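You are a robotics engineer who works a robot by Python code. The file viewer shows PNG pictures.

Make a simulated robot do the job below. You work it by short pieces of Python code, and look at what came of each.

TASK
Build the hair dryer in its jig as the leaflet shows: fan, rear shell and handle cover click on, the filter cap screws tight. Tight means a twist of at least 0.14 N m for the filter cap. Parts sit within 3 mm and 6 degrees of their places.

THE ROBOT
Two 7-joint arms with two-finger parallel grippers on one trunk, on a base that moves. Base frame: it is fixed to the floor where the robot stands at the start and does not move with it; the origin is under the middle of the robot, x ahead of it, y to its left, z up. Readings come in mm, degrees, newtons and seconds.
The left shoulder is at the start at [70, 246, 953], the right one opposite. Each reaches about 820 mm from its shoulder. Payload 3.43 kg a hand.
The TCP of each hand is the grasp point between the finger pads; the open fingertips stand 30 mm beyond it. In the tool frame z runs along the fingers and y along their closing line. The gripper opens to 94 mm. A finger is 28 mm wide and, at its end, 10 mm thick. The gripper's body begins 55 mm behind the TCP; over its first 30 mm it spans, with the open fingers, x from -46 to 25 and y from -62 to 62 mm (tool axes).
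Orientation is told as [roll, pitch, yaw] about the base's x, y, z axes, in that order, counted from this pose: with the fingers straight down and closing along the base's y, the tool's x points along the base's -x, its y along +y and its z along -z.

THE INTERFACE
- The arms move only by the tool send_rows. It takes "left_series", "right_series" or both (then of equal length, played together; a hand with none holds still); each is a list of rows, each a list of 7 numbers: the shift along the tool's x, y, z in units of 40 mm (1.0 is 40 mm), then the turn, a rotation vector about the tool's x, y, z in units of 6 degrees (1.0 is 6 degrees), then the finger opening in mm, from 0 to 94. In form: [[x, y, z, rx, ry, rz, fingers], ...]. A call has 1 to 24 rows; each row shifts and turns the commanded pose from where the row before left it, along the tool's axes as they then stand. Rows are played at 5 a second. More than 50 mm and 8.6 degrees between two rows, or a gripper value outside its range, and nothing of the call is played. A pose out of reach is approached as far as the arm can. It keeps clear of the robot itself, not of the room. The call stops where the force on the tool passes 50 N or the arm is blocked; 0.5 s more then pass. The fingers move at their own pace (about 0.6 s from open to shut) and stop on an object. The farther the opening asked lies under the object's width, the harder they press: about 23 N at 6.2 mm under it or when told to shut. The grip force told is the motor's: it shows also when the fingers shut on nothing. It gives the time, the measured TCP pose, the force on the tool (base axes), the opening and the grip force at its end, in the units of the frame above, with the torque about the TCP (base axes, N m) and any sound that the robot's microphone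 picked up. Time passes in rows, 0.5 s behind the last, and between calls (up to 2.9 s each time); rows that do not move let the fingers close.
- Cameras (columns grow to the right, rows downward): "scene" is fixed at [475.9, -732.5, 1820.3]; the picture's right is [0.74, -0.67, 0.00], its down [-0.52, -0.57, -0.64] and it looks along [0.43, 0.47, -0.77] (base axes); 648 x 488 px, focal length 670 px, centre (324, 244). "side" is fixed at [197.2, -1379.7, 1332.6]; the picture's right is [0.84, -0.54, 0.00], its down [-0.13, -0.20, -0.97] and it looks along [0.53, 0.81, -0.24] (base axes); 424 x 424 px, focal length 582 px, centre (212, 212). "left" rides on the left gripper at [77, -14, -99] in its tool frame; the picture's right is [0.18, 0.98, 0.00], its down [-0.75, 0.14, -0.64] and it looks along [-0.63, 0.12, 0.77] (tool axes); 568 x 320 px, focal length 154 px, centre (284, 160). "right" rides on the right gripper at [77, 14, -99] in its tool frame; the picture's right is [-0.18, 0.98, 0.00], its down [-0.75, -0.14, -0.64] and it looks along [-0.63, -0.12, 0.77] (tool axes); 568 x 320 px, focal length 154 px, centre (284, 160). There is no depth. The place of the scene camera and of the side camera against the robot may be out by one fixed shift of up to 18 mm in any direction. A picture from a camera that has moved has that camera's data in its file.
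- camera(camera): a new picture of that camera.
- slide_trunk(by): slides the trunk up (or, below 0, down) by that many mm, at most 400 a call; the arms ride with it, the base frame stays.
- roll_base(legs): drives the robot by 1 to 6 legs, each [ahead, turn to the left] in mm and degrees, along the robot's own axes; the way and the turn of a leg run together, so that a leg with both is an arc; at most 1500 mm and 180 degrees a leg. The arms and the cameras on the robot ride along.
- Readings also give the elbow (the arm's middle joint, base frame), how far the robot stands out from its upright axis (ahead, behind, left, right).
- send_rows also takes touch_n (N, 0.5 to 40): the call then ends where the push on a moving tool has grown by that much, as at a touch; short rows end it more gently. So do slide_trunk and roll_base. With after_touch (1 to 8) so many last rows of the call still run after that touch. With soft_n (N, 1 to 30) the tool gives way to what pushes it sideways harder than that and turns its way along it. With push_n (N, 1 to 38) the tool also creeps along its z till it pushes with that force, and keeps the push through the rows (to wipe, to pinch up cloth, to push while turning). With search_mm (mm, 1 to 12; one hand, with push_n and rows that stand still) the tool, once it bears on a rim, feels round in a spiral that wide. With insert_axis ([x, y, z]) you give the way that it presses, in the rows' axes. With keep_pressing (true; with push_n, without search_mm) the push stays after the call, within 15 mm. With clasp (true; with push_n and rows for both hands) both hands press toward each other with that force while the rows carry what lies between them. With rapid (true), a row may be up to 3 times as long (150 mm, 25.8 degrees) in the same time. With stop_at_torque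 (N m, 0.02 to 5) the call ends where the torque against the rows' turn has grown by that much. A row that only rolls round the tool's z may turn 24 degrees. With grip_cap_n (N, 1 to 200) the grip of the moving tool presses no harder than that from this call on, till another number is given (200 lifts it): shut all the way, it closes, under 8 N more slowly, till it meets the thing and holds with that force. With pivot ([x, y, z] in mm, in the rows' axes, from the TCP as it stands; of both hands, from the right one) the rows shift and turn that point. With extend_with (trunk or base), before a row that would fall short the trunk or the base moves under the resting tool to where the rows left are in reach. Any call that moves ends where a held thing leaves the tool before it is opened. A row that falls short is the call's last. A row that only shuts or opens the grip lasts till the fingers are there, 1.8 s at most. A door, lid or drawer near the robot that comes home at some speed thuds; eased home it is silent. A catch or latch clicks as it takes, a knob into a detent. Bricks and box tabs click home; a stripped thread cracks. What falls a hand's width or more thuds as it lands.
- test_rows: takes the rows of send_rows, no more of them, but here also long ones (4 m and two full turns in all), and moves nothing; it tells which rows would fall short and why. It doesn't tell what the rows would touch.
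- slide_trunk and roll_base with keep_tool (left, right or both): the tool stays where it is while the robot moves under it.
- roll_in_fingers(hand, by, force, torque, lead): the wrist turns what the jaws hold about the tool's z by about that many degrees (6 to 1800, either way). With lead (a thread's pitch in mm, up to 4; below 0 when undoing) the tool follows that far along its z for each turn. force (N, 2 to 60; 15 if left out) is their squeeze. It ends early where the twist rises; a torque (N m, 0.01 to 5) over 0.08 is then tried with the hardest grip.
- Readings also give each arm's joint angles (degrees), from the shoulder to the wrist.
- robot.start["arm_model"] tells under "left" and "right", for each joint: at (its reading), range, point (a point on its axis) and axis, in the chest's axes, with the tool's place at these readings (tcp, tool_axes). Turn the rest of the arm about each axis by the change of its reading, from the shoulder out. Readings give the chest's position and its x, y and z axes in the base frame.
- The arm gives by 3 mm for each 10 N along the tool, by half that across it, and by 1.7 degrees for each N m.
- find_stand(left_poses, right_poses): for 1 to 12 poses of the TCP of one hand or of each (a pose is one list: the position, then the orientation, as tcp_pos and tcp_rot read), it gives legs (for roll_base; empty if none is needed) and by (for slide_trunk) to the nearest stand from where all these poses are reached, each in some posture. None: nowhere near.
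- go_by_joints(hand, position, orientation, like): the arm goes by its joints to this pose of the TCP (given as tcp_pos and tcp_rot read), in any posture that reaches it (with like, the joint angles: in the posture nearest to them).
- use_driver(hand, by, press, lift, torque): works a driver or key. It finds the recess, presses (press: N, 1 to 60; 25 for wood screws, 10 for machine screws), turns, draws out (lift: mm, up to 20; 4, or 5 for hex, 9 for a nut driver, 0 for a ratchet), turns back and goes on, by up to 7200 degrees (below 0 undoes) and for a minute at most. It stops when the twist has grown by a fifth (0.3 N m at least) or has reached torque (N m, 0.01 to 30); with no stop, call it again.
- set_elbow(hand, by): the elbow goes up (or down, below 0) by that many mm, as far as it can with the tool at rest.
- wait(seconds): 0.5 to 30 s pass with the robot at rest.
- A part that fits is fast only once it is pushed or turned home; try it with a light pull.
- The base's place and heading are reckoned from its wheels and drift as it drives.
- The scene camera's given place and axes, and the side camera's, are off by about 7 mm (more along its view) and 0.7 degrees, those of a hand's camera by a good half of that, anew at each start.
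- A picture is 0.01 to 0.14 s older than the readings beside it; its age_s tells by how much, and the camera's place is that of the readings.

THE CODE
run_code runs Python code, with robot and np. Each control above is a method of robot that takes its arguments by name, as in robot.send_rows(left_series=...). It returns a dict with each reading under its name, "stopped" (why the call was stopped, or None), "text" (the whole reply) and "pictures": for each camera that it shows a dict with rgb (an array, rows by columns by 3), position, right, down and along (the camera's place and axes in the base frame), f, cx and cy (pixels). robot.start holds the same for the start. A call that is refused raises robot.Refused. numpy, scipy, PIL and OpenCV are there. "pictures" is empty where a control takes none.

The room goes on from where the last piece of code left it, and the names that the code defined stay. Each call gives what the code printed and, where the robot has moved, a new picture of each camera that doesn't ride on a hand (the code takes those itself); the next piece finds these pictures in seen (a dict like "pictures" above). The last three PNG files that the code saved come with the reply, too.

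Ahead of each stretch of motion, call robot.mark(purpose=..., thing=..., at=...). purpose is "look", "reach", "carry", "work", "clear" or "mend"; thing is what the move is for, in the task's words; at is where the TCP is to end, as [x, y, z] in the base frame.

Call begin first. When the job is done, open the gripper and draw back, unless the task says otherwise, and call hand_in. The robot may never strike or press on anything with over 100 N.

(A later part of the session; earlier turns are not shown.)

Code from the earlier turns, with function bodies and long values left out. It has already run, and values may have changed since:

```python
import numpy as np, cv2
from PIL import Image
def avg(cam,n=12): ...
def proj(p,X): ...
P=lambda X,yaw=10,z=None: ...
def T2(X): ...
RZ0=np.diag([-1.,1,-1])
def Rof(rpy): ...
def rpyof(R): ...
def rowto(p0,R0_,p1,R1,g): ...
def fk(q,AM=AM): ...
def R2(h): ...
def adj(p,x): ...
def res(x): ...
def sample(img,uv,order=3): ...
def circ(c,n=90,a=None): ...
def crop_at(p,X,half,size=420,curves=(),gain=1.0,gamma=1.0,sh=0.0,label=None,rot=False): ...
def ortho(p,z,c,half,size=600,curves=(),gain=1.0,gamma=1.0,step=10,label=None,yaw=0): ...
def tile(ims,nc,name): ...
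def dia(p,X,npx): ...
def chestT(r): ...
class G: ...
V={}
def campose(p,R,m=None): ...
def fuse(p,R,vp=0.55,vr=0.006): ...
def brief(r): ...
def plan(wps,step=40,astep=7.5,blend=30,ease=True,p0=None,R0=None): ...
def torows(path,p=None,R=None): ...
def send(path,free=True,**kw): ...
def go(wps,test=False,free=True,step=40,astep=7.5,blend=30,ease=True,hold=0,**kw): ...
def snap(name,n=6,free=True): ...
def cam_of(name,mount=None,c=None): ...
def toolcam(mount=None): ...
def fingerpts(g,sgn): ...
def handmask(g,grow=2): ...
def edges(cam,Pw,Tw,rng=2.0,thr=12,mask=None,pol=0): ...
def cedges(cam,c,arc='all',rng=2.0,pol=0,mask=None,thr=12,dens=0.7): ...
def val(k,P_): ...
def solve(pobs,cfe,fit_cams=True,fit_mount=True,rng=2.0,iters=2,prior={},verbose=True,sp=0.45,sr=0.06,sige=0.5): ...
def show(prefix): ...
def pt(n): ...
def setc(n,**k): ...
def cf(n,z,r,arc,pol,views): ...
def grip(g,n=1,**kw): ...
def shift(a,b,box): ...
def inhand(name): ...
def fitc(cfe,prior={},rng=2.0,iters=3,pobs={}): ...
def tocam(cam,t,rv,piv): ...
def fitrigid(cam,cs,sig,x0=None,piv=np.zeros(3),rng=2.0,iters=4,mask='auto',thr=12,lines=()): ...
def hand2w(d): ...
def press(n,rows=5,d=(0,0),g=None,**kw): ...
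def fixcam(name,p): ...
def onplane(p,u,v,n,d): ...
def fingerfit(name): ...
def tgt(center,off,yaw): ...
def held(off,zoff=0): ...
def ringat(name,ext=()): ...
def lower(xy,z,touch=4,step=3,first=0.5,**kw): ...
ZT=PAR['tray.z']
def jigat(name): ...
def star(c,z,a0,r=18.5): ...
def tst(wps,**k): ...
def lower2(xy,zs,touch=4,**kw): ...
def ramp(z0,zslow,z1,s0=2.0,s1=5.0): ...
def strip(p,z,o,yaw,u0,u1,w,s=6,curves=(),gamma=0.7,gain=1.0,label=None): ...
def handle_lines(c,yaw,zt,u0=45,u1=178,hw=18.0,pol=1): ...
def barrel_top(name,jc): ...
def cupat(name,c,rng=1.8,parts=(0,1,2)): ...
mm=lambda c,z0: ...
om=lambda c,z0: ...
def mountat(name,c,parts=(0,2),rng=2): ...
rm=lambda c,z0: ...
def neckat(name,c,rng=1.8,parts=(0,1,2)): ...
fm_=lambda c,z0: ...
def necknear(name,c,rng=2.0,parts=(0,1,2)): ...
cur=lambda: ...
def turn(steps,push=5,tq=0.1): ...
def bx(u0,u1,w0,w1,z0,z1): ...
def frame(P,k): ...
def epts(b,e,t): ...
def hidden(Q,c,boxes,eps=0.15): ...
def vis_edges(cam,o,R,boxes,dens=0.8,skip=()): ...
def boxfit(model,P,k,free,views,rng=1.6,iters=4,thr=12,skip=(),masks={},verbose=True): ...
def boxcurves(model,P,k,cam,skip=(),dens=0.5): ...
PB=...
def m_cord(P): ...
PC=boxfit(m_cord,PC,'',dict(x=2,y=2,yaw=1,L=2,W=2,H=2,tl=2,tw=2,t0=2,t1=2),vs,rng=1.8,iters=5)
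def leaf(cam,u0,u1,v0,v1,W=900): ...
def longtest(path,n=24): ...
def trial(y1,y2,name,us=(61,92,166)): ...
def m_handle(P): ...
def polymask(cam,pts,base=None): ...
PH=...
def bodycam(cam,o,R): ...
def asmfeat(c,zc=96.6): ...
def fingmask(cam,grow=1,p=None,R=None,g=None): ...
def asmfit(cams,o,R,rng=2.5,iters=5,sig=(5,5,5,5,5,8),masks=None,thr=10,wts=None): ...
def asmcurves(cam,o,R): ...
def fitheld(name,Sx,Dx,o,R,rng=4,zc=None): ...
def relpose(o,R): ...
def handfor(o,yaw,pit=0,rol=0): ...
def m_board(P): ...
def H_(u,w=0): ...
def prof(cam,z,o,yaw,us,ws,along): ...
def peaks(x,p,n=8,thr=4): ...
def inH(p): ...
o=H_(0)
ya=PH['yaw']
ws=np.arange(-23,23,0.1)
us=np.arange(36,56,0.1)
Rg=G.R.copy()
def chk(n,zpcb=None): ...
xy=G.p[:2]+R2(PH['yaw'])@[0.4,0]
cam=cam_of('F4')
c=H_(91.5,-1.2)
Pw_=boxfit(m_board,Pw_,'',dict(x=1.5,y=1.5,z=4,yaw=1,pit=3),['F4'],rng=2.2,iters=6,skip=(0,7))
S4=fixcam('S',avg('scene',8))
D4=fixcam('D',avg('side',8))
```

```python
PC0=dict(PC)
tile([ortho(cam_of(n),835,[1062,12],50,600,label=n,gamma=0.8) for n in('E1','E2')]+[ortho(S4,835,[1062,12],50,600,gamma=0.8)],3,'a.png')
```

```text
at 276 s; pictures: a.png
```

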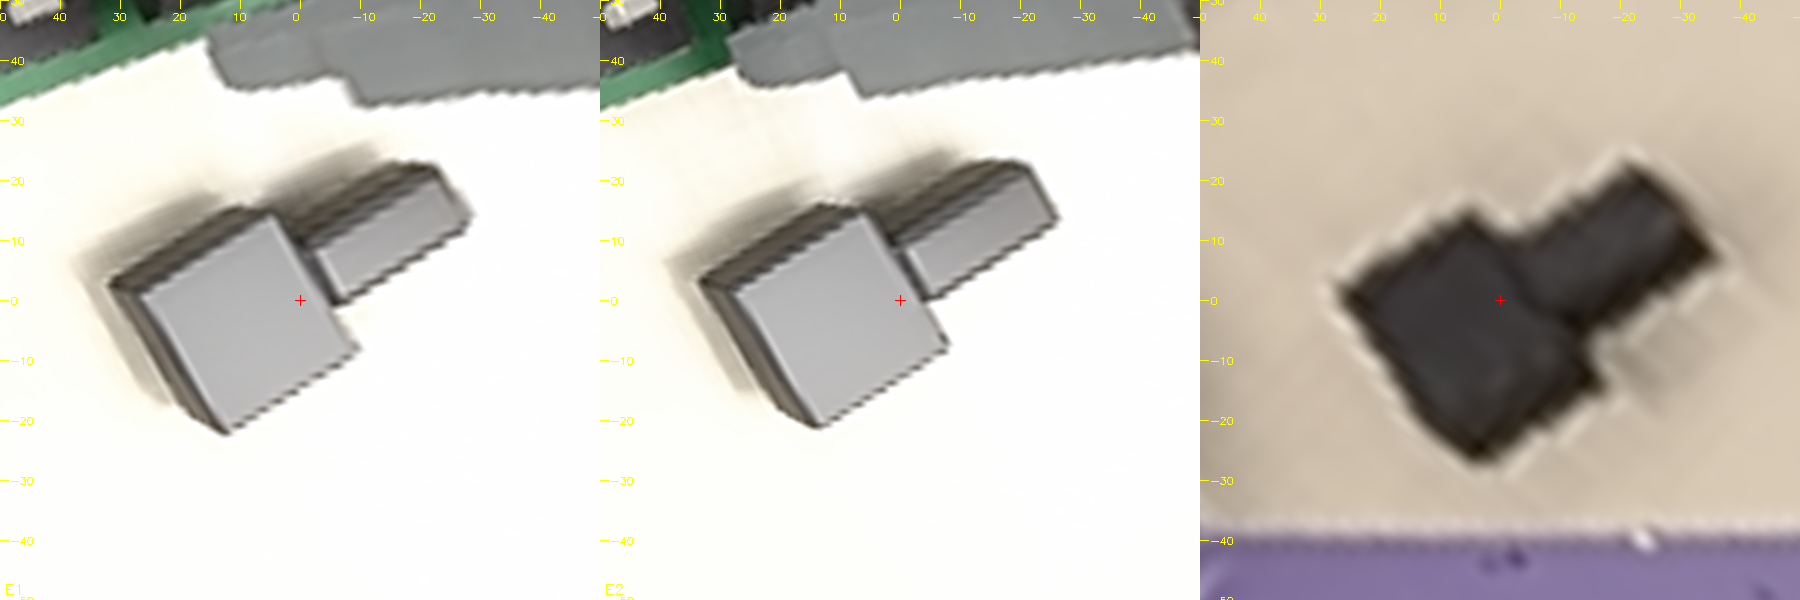

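```python
PC.update(x=1058.5,y=20.5,yaw=-58,pit=0,rol=0)
PC=boxfit(m_cord,PC,'',dict(x=2,y=2,yaw=3,L=0.7,W=0.7,tl=0.7,tw=0.7),['E1','E2'],rng=2,iters=5)
gp=np.array([PC['x'],PC['y']])+R2(PC['yaw'])@[34,0];yc=PC['yaw']
robot.mark(purpose='reach',thing='cord strain relief',at=[*map(float,gp),857.5])
wps=[([*(G.p[:2]),1003],None,26),([880,-350,1010],[0,0,-76],26),([985,-130,975],[0,0,-65],26),([*gp,915],[0,0,yc],26),([*gp,880],[0,0,yc],26)]
r=go(wps,test=True,hold=2,blend=22)
if r:
    snap('G1');cam=cam_of('G1')
    Pc1=boxfit(m_cord,PC,'',dict(x=2,y=2,z=0.7,yaw=2,L=0.7,W=0.7,tl=0.7,tw=0.7),['G1'],rng=2,iters=5)
    tile([crop_at(cam,[*gp,833],55,700,gamma=0.7,curves=boxcurves(m_cord,Pc1,'',cam))],1,'a.png')
```

```text
{'x': (1058.16, 0.06), 'y': (21.16, 0.06), 'yaw': (-56.82, 0.17), 'L': (26.4, 0.12), 'W': (28.34, 0.14), 'tl': (27.74, 0.24), 'tw': (11.56, 0.17)} n 285 mad 0.36
t 280.2 stop None | tcp [1078.3, -9.4, 877.9] [0.1, 0.4, -57.1] | est [1077.8   -8.7  878.6] [  0.05   0.22 -56.97] | F [0.6, 0.0, 0.5] T [0.0, 0.0, -0.03] | w 25.9 gf 0.1 | q [105.7, 92.6, 73.1, 61.3, -55.7, -108.0, 7.0] elb [772.3, 125.6, 1075.2] chest 1081.6
  >> left joints allow a turn about the tool's z of: [180.0, -160.0]
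  >> stops so far: 1, the hardest at 58 N
G1 cam-based tcp [1078.8   -8.7  878.8] [ -0.     0.36 -57.04] est [1078.2   -8.7  878.7]
{'x': (1058.36, 0.16), 'y': (20.76, 0.15), 'z': (823.62, 0.66), 'yaw': (-58.37, 0.17), 'L': (27.24, 0.19), 'W': (28.69, 0.19), 'tl': (27.57, 0.27), 'tw': (13.15, 0.17)} n 174 mad 0.17
at 280 s; pictures: scene, side, a.png
```

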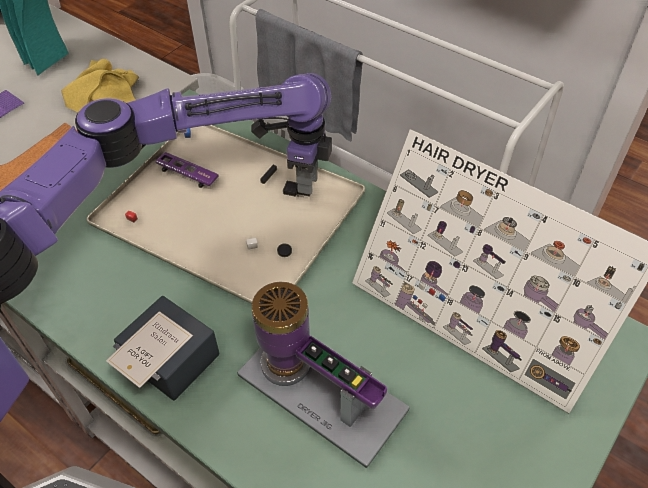

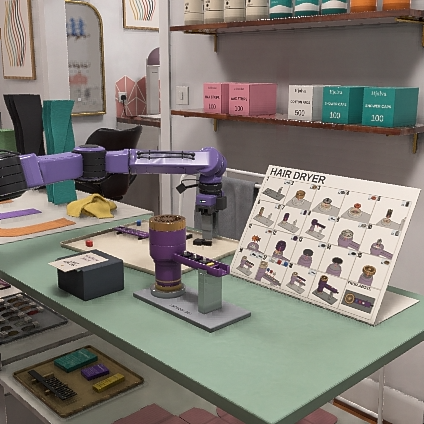

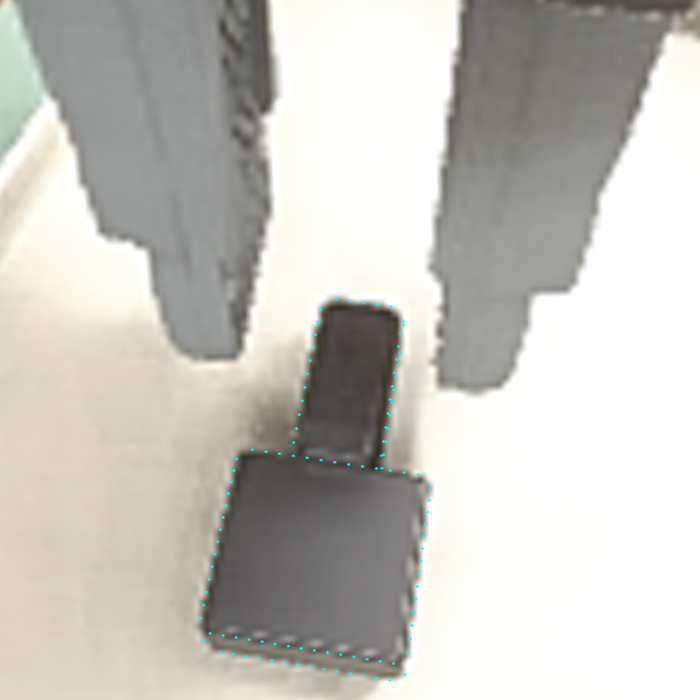

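```python
PC=Pc1;yc=PC['yaw'];gp=np.array([PC['x'],PC['y']])+R2(yc)@[34.5,0]
go([(np.r_[gp,858],[0,0,yc],24)],hold=1)
grip(0)
snap('G2',free=False)
h=inhand('G2');cam=cam_of(h)
Pch=dict(PC);Pch.update(x=-34.5,y=0,z=-34.6,yaw=0)
Pch=boxfit(m_cord,Pch,'',dict(x=2,y=0.7,z=0.7,yaw=1.5),[h],rng=2)
tile([crop_at(cam,[-25,0,-30],45,700,gamma=0.7,curves=boxcurves(m_cord,Pch,'',cam))],1,'a.png')
S4=fixcam('S',avg('scene',12))
Image.fromarray(strip(S4,936.8,H_(0),PH['yaw'],25,200,26,s=9,gamma=0.55)).save('b.png')
```

```text
t 281.2 stop None | tcp [1076.8, -9.1, 858.8] [-0.1, 0.1, -58.2] | est [1076.6   -8.8  858.2] [ -0.03   0.03 -58.32] | F [0.1, 0.1, 0.2] T [-0.01, 0.0, -0.01] | w 23.9 gf 0.1 | q [104.3, 92.9, 70.8, 62.0, -56.2, -103.2, 3.9] elb [774.0, 129.1, 1076.1] chest 1081.6
  >> left joints allow a turn about the tool's z of: [170.0, -160.0]
  >> stops so far: 1, the hardest at 58 N
t 281.8 stop None | tcp [1077.0, -9.0, 858.7] [-0.1, 0.1, -58.2] | est [1076.7   -8.8  858.3] [ -0.05   0.05 -58.29] | F [-0.2, 0.3, -0.1] T [0.07, 0.02, -0.02] | w 13.2 gf 23.1 | q [104.3, 92.8, 70.7, 61.8, -56.1, -103.1, 3.8] elb [774.0, 129.1, 1076.1] chest 1081.6
  >> left joints allow a turn about the tool's z of: [170.0, -160.0]
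  >> stops so far: 1, the hardest at 58 N
G2 cam-based tcp [1075.9   -8.9  857.7] [ -0.09   0.16 -58.18] est [1076.7   -8.8  858.3]
{'x': (-35.47, 0.1), 'y': (-0.45, 0.06), 'z': (-34.77, 0.31), 'yaw': (0.38, 0.27)} n 139 mad 0.19
at 282 s; pictures: scene, side, a.png, b.png
```

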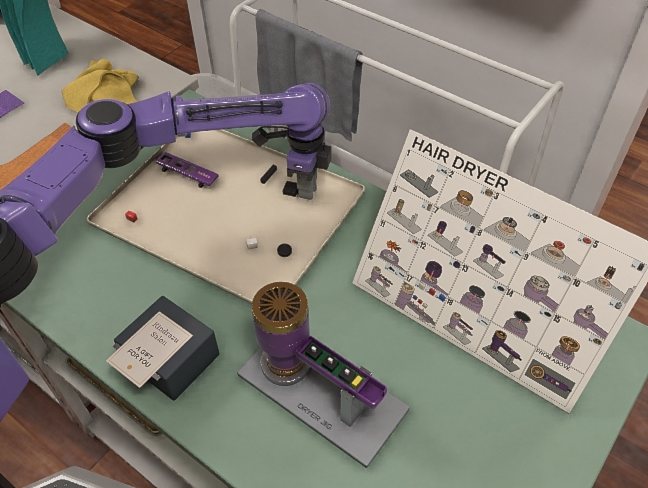

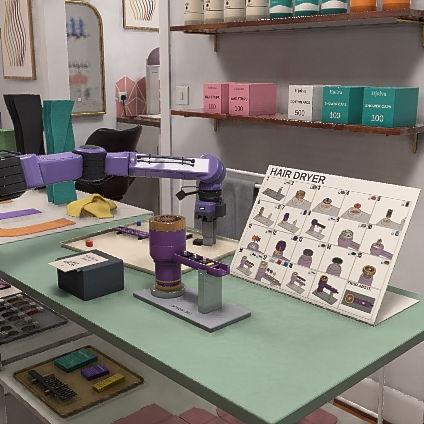

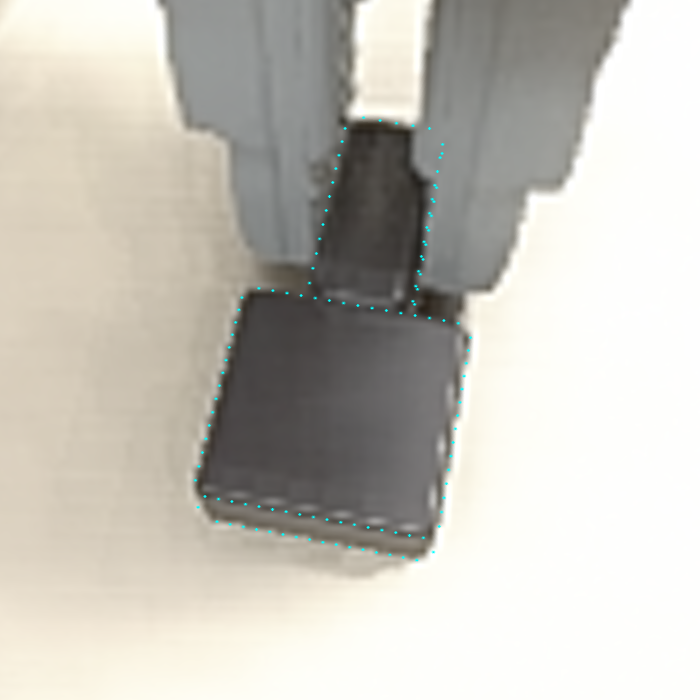

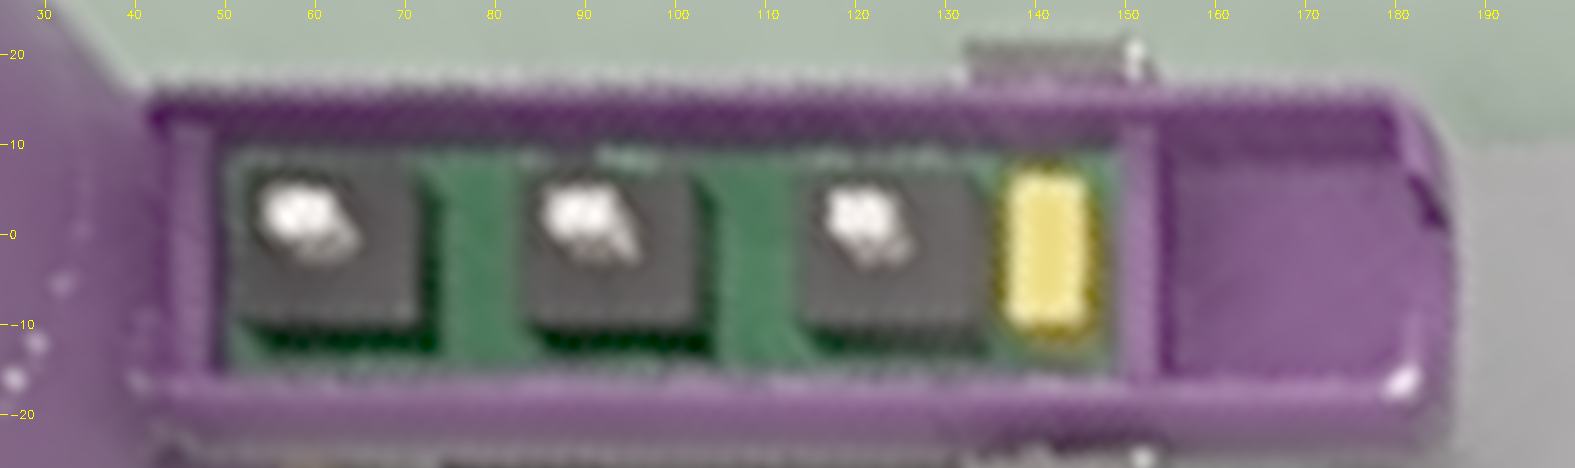

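```python
uT=165.3-Pch['x'];yh=PH['yaw']-0.2-Pch['yaw']
robot.mark(purpose='carry',thing='cord strain relief',at=[*map(float,H_(uT)),957])
wps=[([*(G.p[:2]),900],None,0),([1020,-70,965],[0,0,-63],0),([915,-260,1000],[0,0,-74],0),([*H_(uT,45),998],[0,0,yh],0),([*H_(uT,-0.3),994],[0,0,yh],0),([*H_(uT,-0.3),977],[0,0,yh],0)]
print(tst(wps+[([*H_(uT),955],None,0)],blend=25))
r=go(wps,test=True,hold=2,blend=25,step=38)
if r:
    snap('H1');cam=cam_of('H1')
    Pch1=boxfit(m_cord,Pch,'',dict(x=1,y=0.5,z=0.5,yaw=1),[inhand('H1')],rng=1.2)
    Image.fromarray(np.vstack([strip(cam,936.8,H_(0),PH['yaw'],85,210,26,s=12,gamma=0.6)])).save('a.png')
    print(inH(cam['position']),cam['position'][2],inH(G.p))
```

```text
every row is in reach
t 286.3 stop None | tcp [829.6, -479.7, 978.4] [0.2, -0.2, -80.3] | est [ 829.8 -479.8  977.8] [  0.05  -0.05 -80.21] | F [-0.1, -0.3, 0.1] T [-0.03, 0.01, 0.03] | w 13.2 gf 23.0 | q [100.3, 33.1, 86.8, 54.1, -44.0, -119.5, 42.3] elb [750.6, -155.4, 1127.1] chest 1080.8
  >> left joints allow a turn about the tool's z of: [230.0, -140.0]
  >> stops so far: 1, the hardest at 58 N
H1 cam-based tcp [ 829.8 -479.8  978.5] [  0.19  -0.2  -80.17] est [ 829.8 -479.8  978.1]
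{'x': (-35.65, 0.09), 'y': (-0.47, 0.07), 'z': (-34.49, 0.29), 'yaw': (0.19, 0.24)} n 134 mad 0.15
[120.35 -10.86] 1081.5906872531912 [200.59  -0.54]
at 286 s; pictures: scene, side, a.png
```

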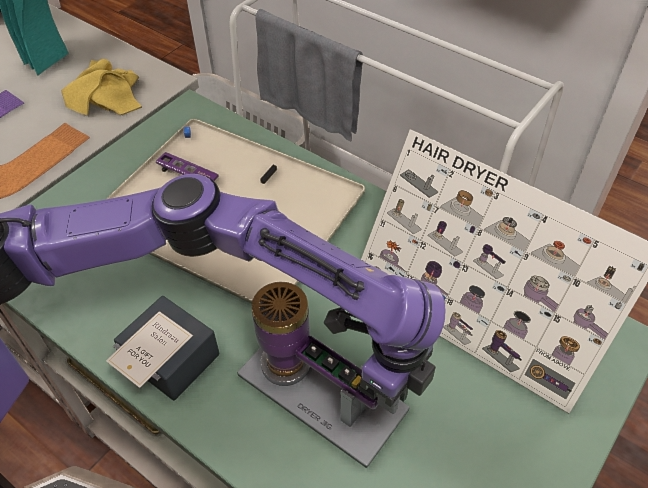

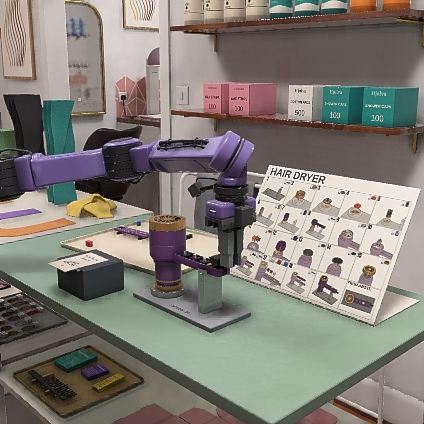

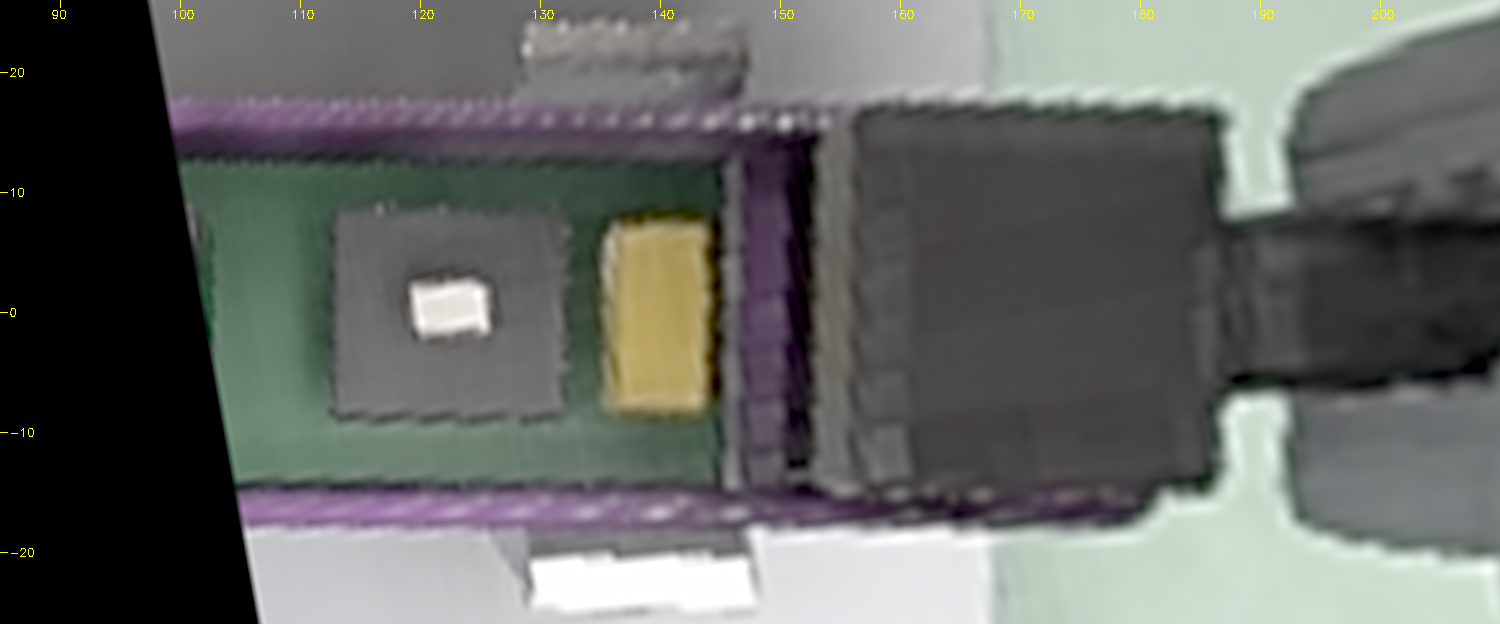

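```python
cam=cam_of('H1');o=H_(0);ya=PH['yaw']
ws=np.arange(-23,23,0.1)
for u0_,u1_ in((107,116),(117,126),(149,153),(158,175)):
    print(u0_,'wall',peaks(ws,prof(cam,936.8,o,ya,np.arange(u0_,u1_,0.5),ws,'w'),n=7))
us2=np.arange(142,162,0.1);print('rib',peaks(us2,prof(cam,932,o,ya,us2,np.arange(-8,8,0.5),'u')))
us3=np.arange(170,188,0.1);print('end',peaks(us3,prof(cam,936.8,o,ya,us3,np.arange(-16.8,-15.8,0.3),'u')))
def held_pt(P_,u,w=0,z=0): return G.p+G.R@RZ0@(np.r_[np.array([P_['x'],P_['y']])+R2(P_['yaw'])@[u,w],P_['z']+z])
for u in(-Pch1['L']/2,0,Pch1['L']/2): q=held_pt(Pch1,u);print(inH(q).round(2),q[2].round(1))
Pw2=boxfit(m_board,Pw_,'',dict(x=2,y=2,z=1.5,yaw=0.3),['H1'],rng=2,iters=5,skip=(0,1,2,4,5));print(inH([Pw2['x'],Pw2['y']]))
```

```text
107 wall [(-18.0, -128), (-17.1, 52), (-15.1, -82), (-14.0, 76), (12.3, -36), (15.4, 39), (17.7, -34)]
117 wall [(-18.0, -106), (-17.1, 62), (-15.2, -83), (-14.0, 58), (-9.3, -60), (-1.5, 120), (2.3, -138)]
149 wall [(-19.4, 55), (-18.1, -180), (-14.2, 41), (15.0, 77), (15.3, 89), (16.2, -53), (17.3, 48)]
158 wall [(-19.4, 33), (-18.2, -175), (-16.6, -13), (-15.7, 29), (-14.8, -17), (17.5, 121), (18.8, -25)]
rib [(143.4, 15), (144.6, -101), (146.2, 68), (147.4, -42), (148.5, 13), (151.4, -40), (154.0, 57), (156.9, -33)]
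end [(180.4, 64), (180.7, 71), (181.0, 88), (181.3, 112), (181.5, 121), (183.0, -21), (183.8, 14), (186.6, -16)]
[151.37  -0.48] 943.5
[164.99  -0.58] 943.5
[178.61  -0.68] 943.6
{'x': (810.59, 0.14), 'y': (-372.58, 0.06), 'z': (921.15, 0.47), 'yaw': (-79.71, 0.22)} n 129 mad 0.27
[91.68 -0.06]
at 286 s; pictures: none, as the robot has not moved
```

```python
xy=G.p[:2]+R2(PH['yaw'])@[0.5,0.2];Rg=G.R.copy()
r=send([(np.r_[xy,z],Rg,0) for z in (976.5,974,972,970.5,969,967.5,966,964,962,960,958.5,957.2,956,955,954)],touch_n=2.5,free=False)
snap('H2',free=False);cam=cam_of('H2')
Pch2=boxfit(m_cord,Pch1,'',dict(x=1,y=0.5,z=0.5,yaw=1,pit=2),[inhand('H2')],rng=1.2)
Image.fromarray(np.vstack([strip(cam,935,H_(0),PH['yaw'],85,210,26,s=12,gamma=0.55)])).save('a.png')
S4=fixcam('S',avg('scene',8));D4=fixcam('D',avg('side',8))
tile([crop_at(S4,[*H_(165),930],50,600,gamma=0.6),crop_at(D4,[*H_(165),930],50,600,gamma=0.6)],2,'b.png')
```

```text
t 289.5 stop stopped in row 14 (left hand): the force on the tool changed by as much as was asked; the commanded pose now lies on the row's line, as far along as the tool got | tcp [829.1, -479.7, 959.3] [0.2, -0.1, -80.3] | est [ 829.1 -479.7  959.3] [  0.2  -0.1 -80.3] | F [-0.8, 0.3, 0.7] T [0.04, 0.0, 0.01] | w 13.2 gf 23.3 | q [97.7, 33.8, 88.2, 55.4, -46.8, -117.7, 41.9] elb [752.9, -153.3, 1110.5] chest 1079.0
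  >> left joints allow a turn about the tool's z of: [230.0, -140.0]
  >> stops so far: 1, the hardest at 58 N
  >> stopped in row 14 (left hand): the force on the tool changed by as much as was asked; the commanded pose now lies on the row's line, as far along as the tool got
H2 cam-based tcp [ 829.4 -479.4  958.3] [  0.27  -0.07 -80.17] est [ 829.1 -479.7  959.3]
{'x': (-35.49, 0.21), 'y': (-0.29, 0.08), 'z': (-33.96, 0.38), 'yaw': (-0.01, 0.32), 'pit': (1.11, 0.54)} n 72 mad 0.15
at 289 s; pictures: scene, side, a.png, b.png
```

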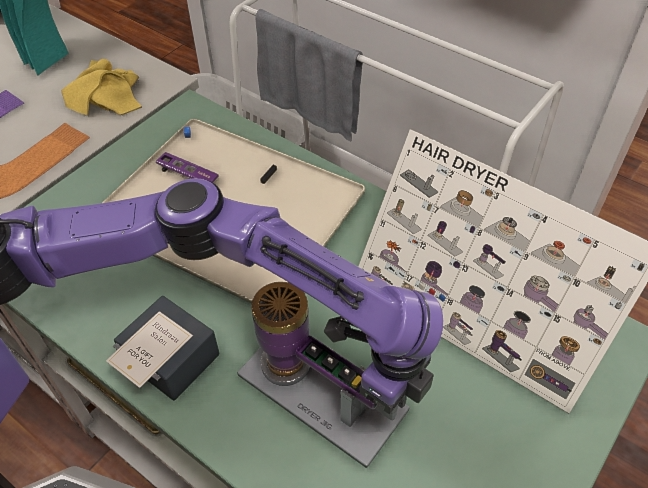

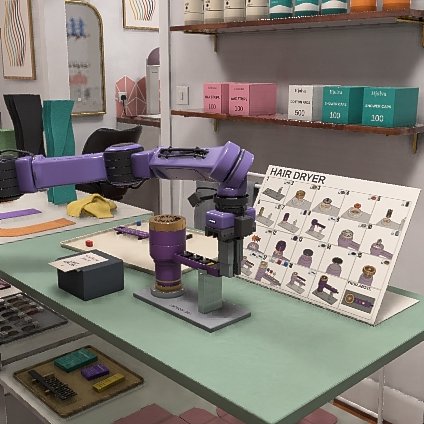

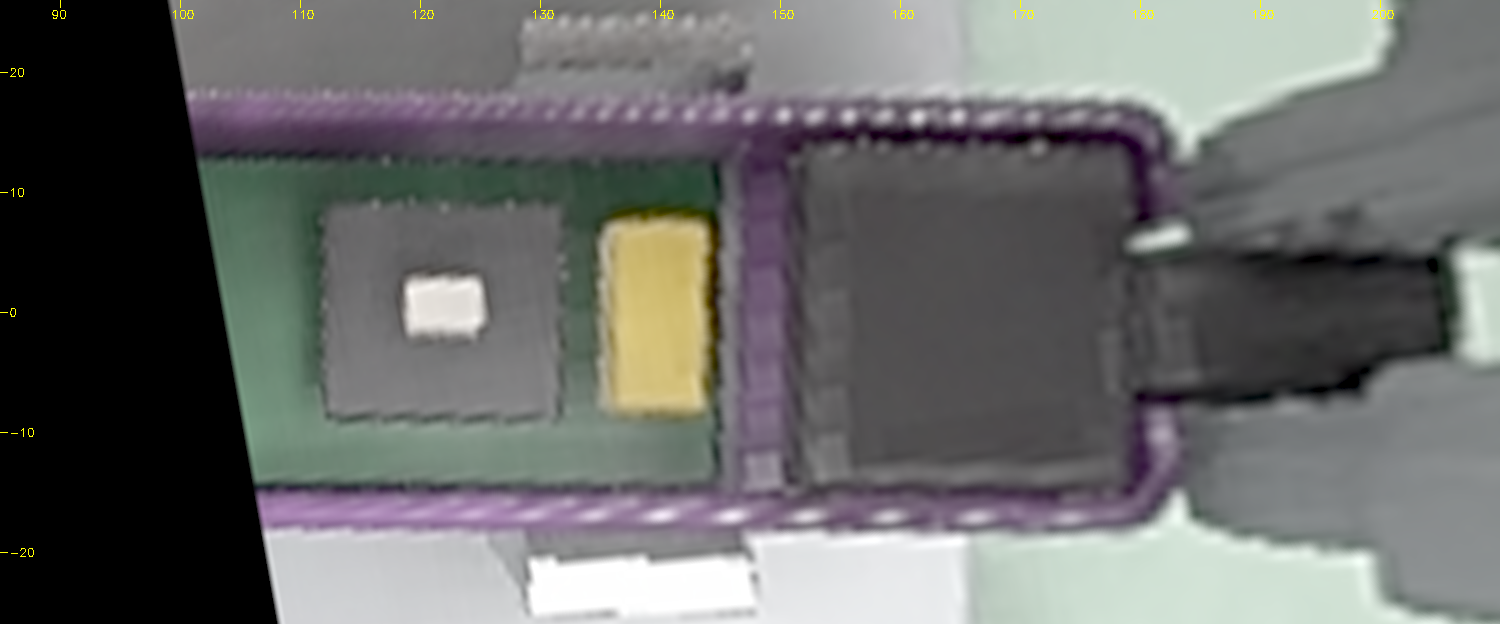

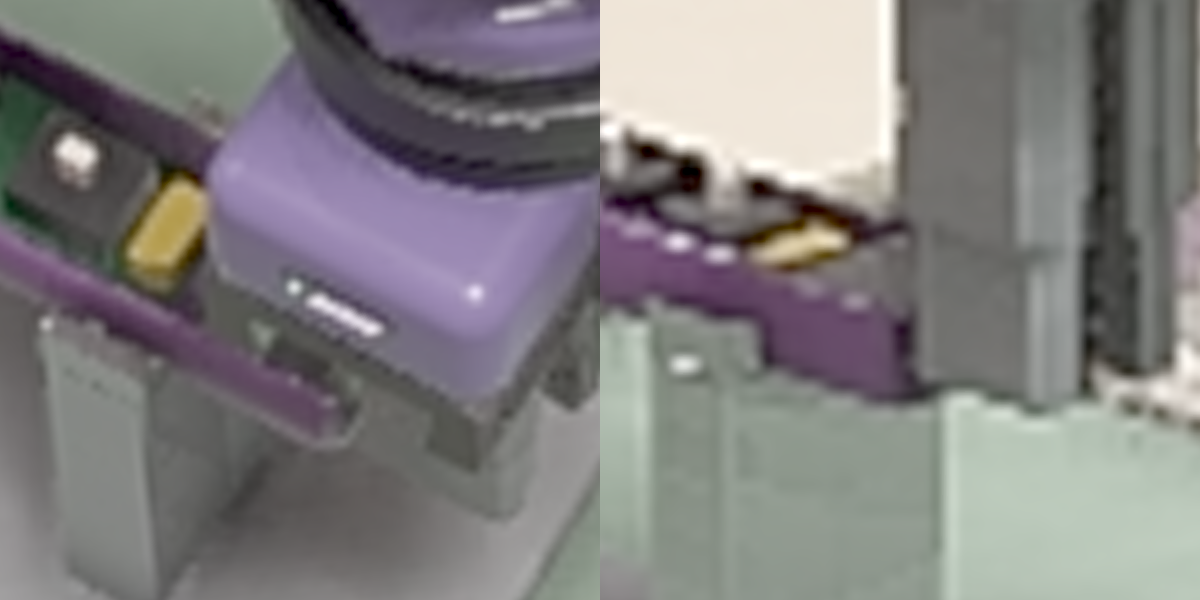

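```python
robot.mark(purpose='clear',thing='cord strain relief',at=[float(v) for v in G.p])
send([(G.p.copy(),G.R.copy(),28)],free=False)
snap('H3',free=False)
def best(X,k=5,after=None):
    sc=[]
    for n in V:
        if (n.startswith('h') and n[1:] in V) or n=='tool': continue
        cam=cam_of(n);Q=np.array(X,float)+np.array([[a,b,c] for a in(-13,13) for b in(-13,13) for c in(-8,8)])
        if ((Q-cam['position'])@cam['along']).min()<20: continue
        uv=proj(cam,Q);m=handmask(cam['g'],0)
        if all(0<=u<568 and 0<=v<320 and not m[int(v),int(u)] for u,v in uv): sc.append((cv2.contourArea(cv2.convexHull(uv.astype(np.float32))),n))
    sc.sort(reverse=True);return [n for _,n in sc[:k]]
BT=dict(blue=[1000,302,831],red=[780,168,831],white=[912,-45,831])
ims=[]
for k,X in BT.items():
    b=best(X,6);print(k,b);ims+=[crop_at(cam_of(n),X,22,300,gamma=0.8 if k!='white' else 1.6,label=n) for n in b]
tile(ims,6,'a.png')
```

```text
t 290.0 stop None | tcp [829.3, -479.1, 958.2] [0.2, -0.1, -80.3] | est [ 829.1 -479.7  959.3] [  0.2  -0.1 -80.3] | F [0.7, 1.8, -0.2] T [0.02, -0.02, 0.02] | w 28.0 gf 0.1 | q [97.7, 33.9, 88.2, 55.5, -46.8, -117.7, 41.8] elb [755.7, -152.6, 1111.9] chest 1079.1
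  >> left joints allow a turn about the tool's z of: [230.0, -140.0]
  >> stops so far: 1, the hardest at 58 N
H3 cam-based tcp [ 830.6 -479.2  958.3] [  0.18   0.03 -80.1 ] est [ 829.1 -479.7  959.3]
blue ['o2', 'm2', 'e1', 'o1', 'u2', 'u1']
red ['m1', 'o1', 'e2', 'e1', 'C6', 'B6']
white ['E1', 'y2', 'g2', 'y1', 'A2', 'a3']
at 290 s; pictures: scene, side, a.png
```

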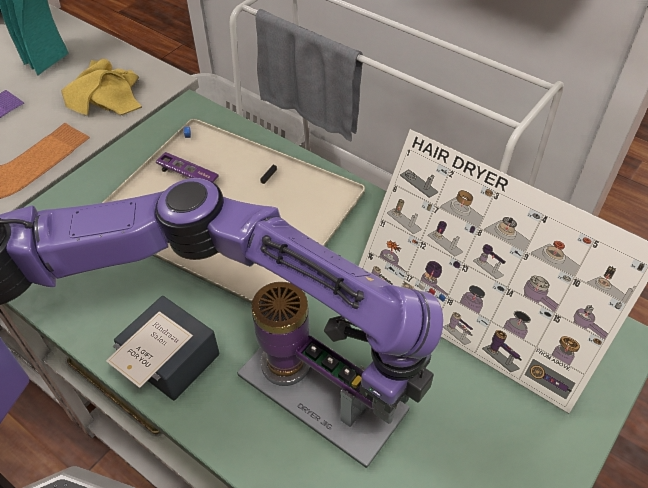

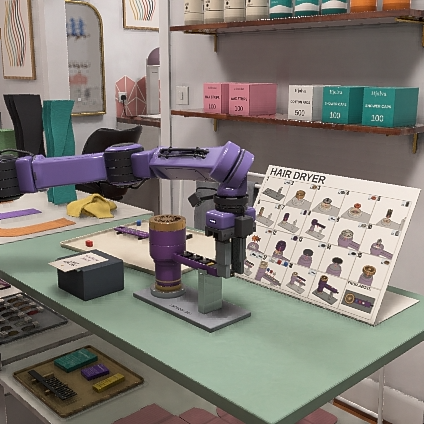

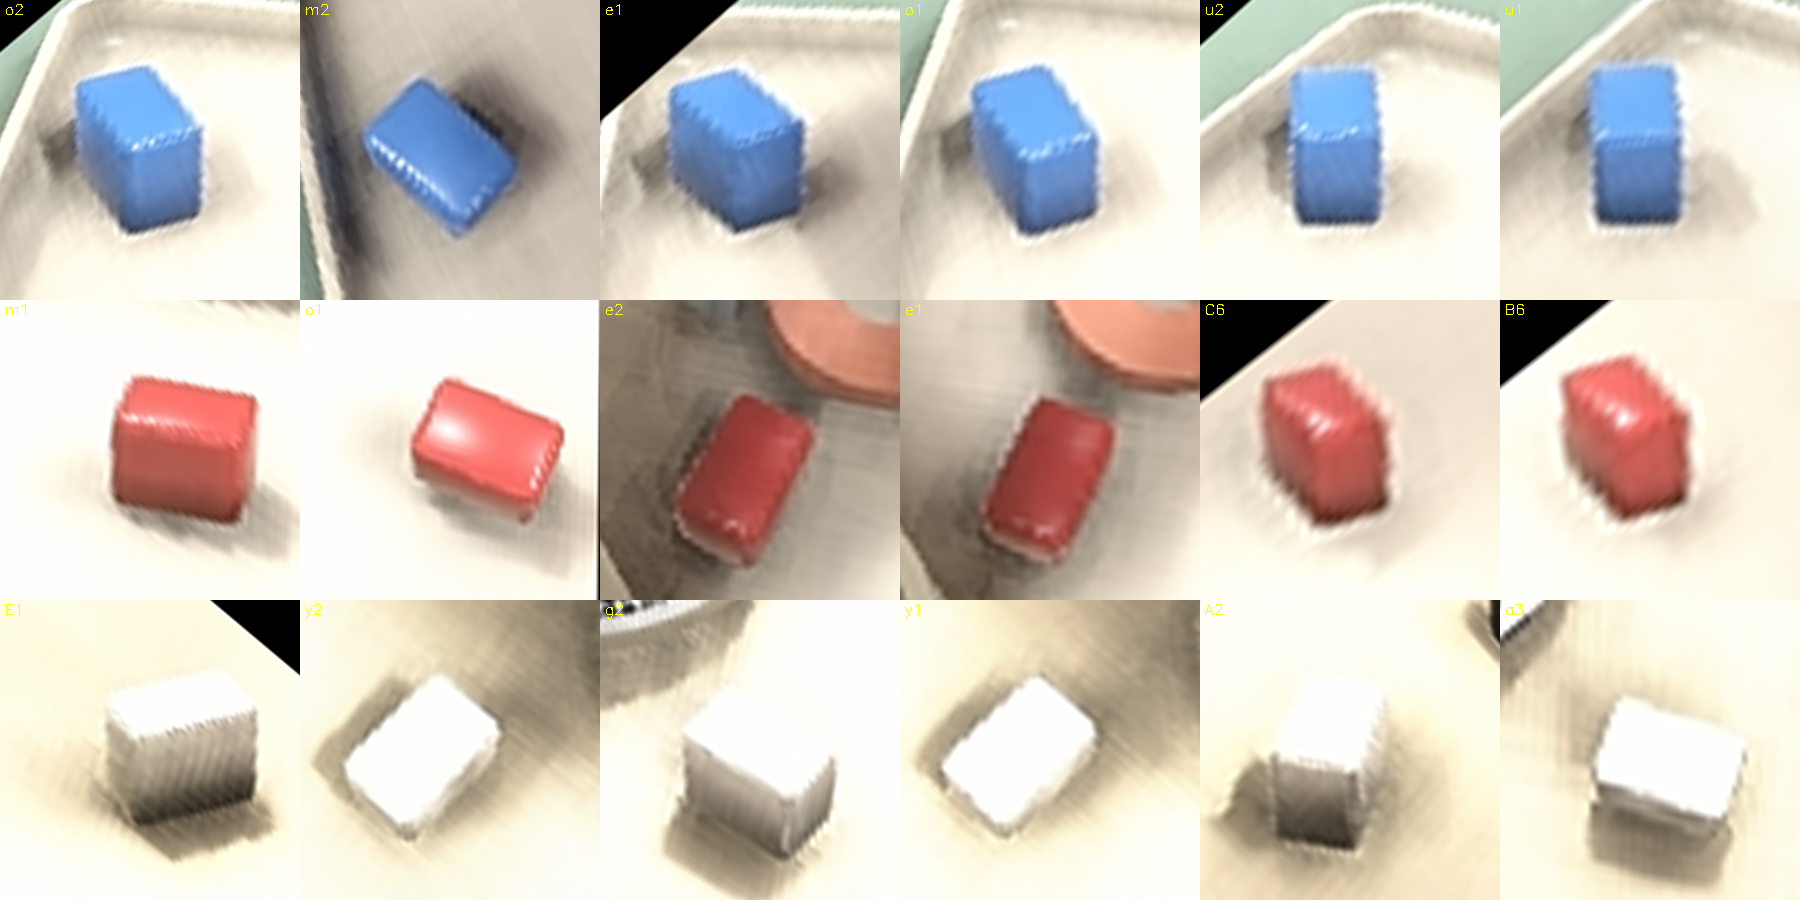

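```python
def m_btn(P): return [bx(-P['L']/2,P['L']/2,-P['W']/2,P['W']/2,0,P['H'])]
tile([ortho(cam_of(n),839.5,BT[k],25,450,label=k+n,gamma=g) for k,n,g in(('blue','m2',0.8),('red','e2',0.8),('white','y2',1.8),('blue','m1',0.8))],4,'a.png')
```

```text
at 290 s; pictures: a.png
```

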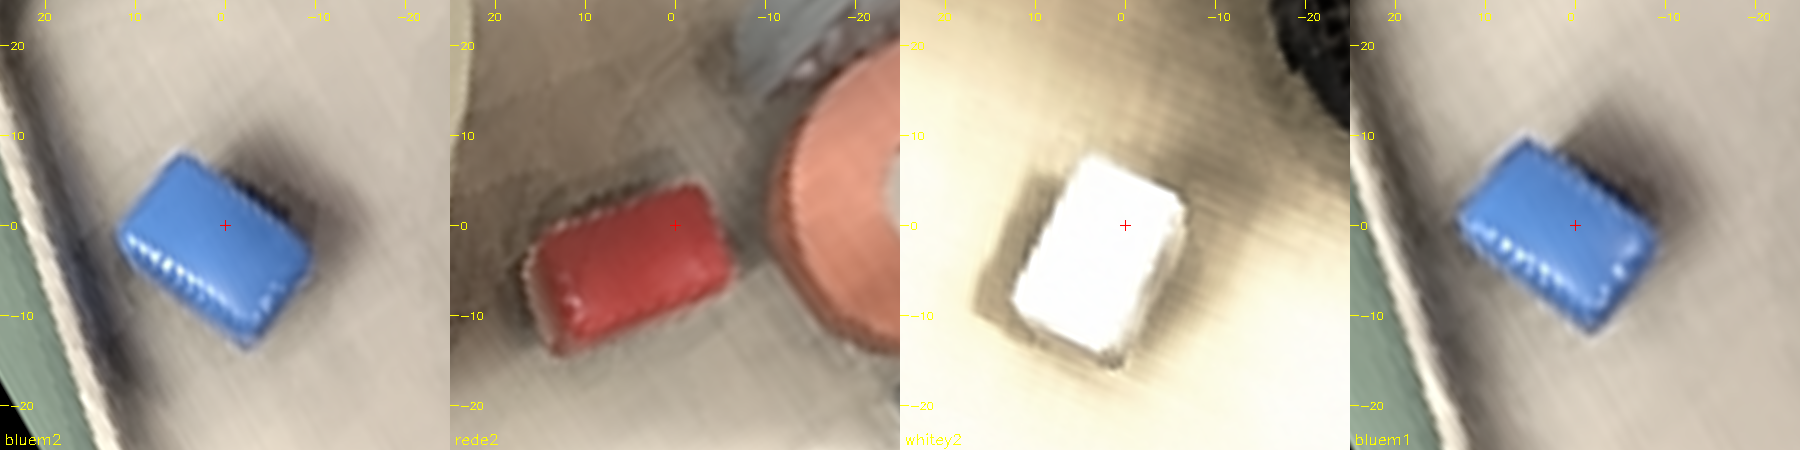

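```python
PBT={}
for k,(c,yw,vs) in dict(blue=((998.3,303.3),53,['o2','m2','m1','e1','o1','u2']),red=((775.5,172.5),-68,['m1','o1','e2','e1']),white=((909,-42),-25,['E1','y2','g2','y1','A2','a3'])).items():
    P_=dict(x=c[0],y=c[1],z=ZT,yaw=yw,L=20,W=13,H=16.5)
    PBT[k]=boxfit(m_btn,P_,'',dict(x=2,y=2,yaw=5,L=1.5,W=1.5,H=1.5),vs,rng=2,iters=5)
def pickplace(k,ypick,yplace,u):
    P_=PBT[k];c=[P_['x'],P_['y']];y0=-80
    wps=[([*G.p[:2],1005],None,28),([900,-300,1015],[0,0,y0+(ypick-y0)*0.2],28),([c[0]*0.6+370,c[1]-120,970],[0,0,y0+(ypick-y0)*0.8],28),([*c,915],[0,0,ypick],24),([*c,861],None,24),
         ([*c,915],None,0),([920,-130,1000],[0,0,(ypick+yplace)/2],0),([*H_(u+25,60),1005],[0,0,yplace],0),([*H_(u),1000],None,0),([*H_(u),970],None,0)]
    p=plan(wps,astep=8.4,blend=25);print(k,ypick,yplace,len(p),longtest(p))
pickplace('blue',-127,-79.6,61);pickplace('blue',-127,-259.6,61);pickplace('blue',53,100.4,61);pickplace('blue',-127,-169.6,61)
```

```text
{'x': (999.08, 0.07), 'y': (303.88, 0.05), 'yaw': (52.68, 0.28), 'L': (18.63, 0.12), 'W': (11.93, 0.06), 'H': (15.45, 0.07)} n 508 mad 0.24
{'x': (776.54, 0.04), 'y': (172.0, 0.05), 'yaw': (-70.49, 0.34), 'L': (19.41, 0.09), 'W': (12.36, 0.08), 'H': (14.61, 0.09)} n 317 mad 0.19
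{'x': (909.46, 0.04), 'y': (-41.59, 0.03), 'yaw': (-27.34, 0.31), 'L': (19.2, 0.08), 'W': (12.52, 0.07), 'H': (14.7, 0.1)} n 394 mad 0.29
blue -127 -79.6 46 every row is in reach
blue -127 -259.6 48 every row is in reach
blue 53 100.4 46 left hand would fall short: row 20, 21, 22, 23, 24 (row 20: joint 3, 7 at its end (1 is at the shoulder); short by 72.0 mm and 6.0 degrees; another posture of the arm reaches the last pose; with extend_with the robot looks for a place from which the rows are in reach)
blue -127 -169.6 46 every row is in reach
at 290 s; pictures: scene, side
```

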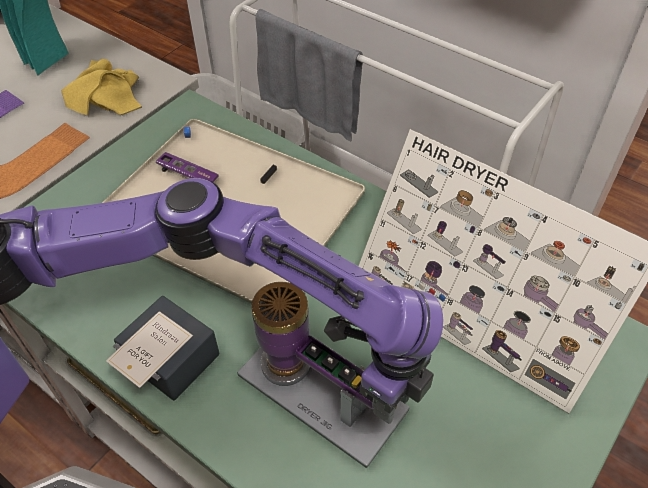

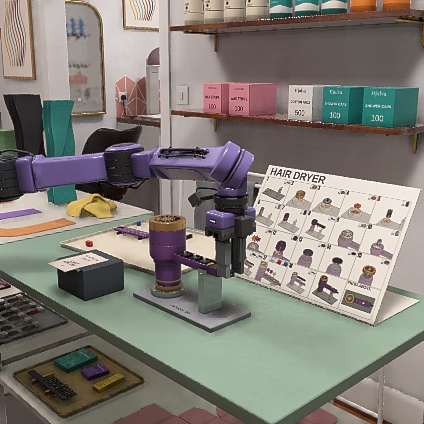

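```python
for k in PBT: PBT[k].update(L=19.3,W=12.4,H=14.9,pit=0,rol=0)
P_=PBT['blue'];yp=P_['yaw']-180;c=np.array([P_['x'],P_['y']])-R2(yp)@[1.5,0]
robot.mark(purpose='reach',thing='blue button',at=[*map(float,c),863.8])
wps=[([*G.p[:2],1010],None,28),([905,-300,1015],[0,0,-90],28),([965,130,975],[0,0,-118],28),([*c,915],[0,0,yp],24),([*c,886],None,24)]
r=go(wps,test=True,hold=2,blend=25,step=45)
if r:
    snap('I1');cam=cam_of('I1')
    Pb1=boxfit(m_btn,P_,'',dict(x=2,y=2,z=1,yaw=3),['I1'],rng=2,iters=5)
    S4=fixcam('S',avg('scene',8));D4=fixcam('D',avg('side',8))
    tile([crop_at(cam,[*c,835],45,600,gamma=0.7,curves=boxcurves(m_btn,Pb1,'',cam)),crop_at(S4,[*H_(125),930],90,600,gamma=0.6),crop_at(D4,[*H_(145),930],70,600,gamma=0.6)],3,'a.png')
```

```text
t 294.9 stop None | tcp [997.9, 306.3, 882.7] [-0.2, -0.2, -127.3] | est [998.3 306.  883.4] [  -0.11   -0.11 -127.31] | F [-0.4, 0.2, 0.2] T [-0.01, 0.0, -0.02] | w 23.9 gf 0.0 | q [125.0, 123.6, 92.0, 57.9, -74.5, -133.6, -87.8] elb [680.9, 223.3, 1000.4] chest 1077.8
  >> left joints allow a turn about the tool's z of: [80.0, -270.0]
  >> stops so far: 1, the hardest at 58 N
I1 cam-based tcp [999.3 305.8 882.8] [  -0.41   -0.18 -127.17] est [998.7 305.9 883.1]
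{'x': (999.13, 0.23), 'y': (304.12, 0.38), 'z': (823.54, 0.81), 'yaw': (53.12, 0.81)} n 62 mad 0.17
at 295 s; pictures: scene, side, a.png
```

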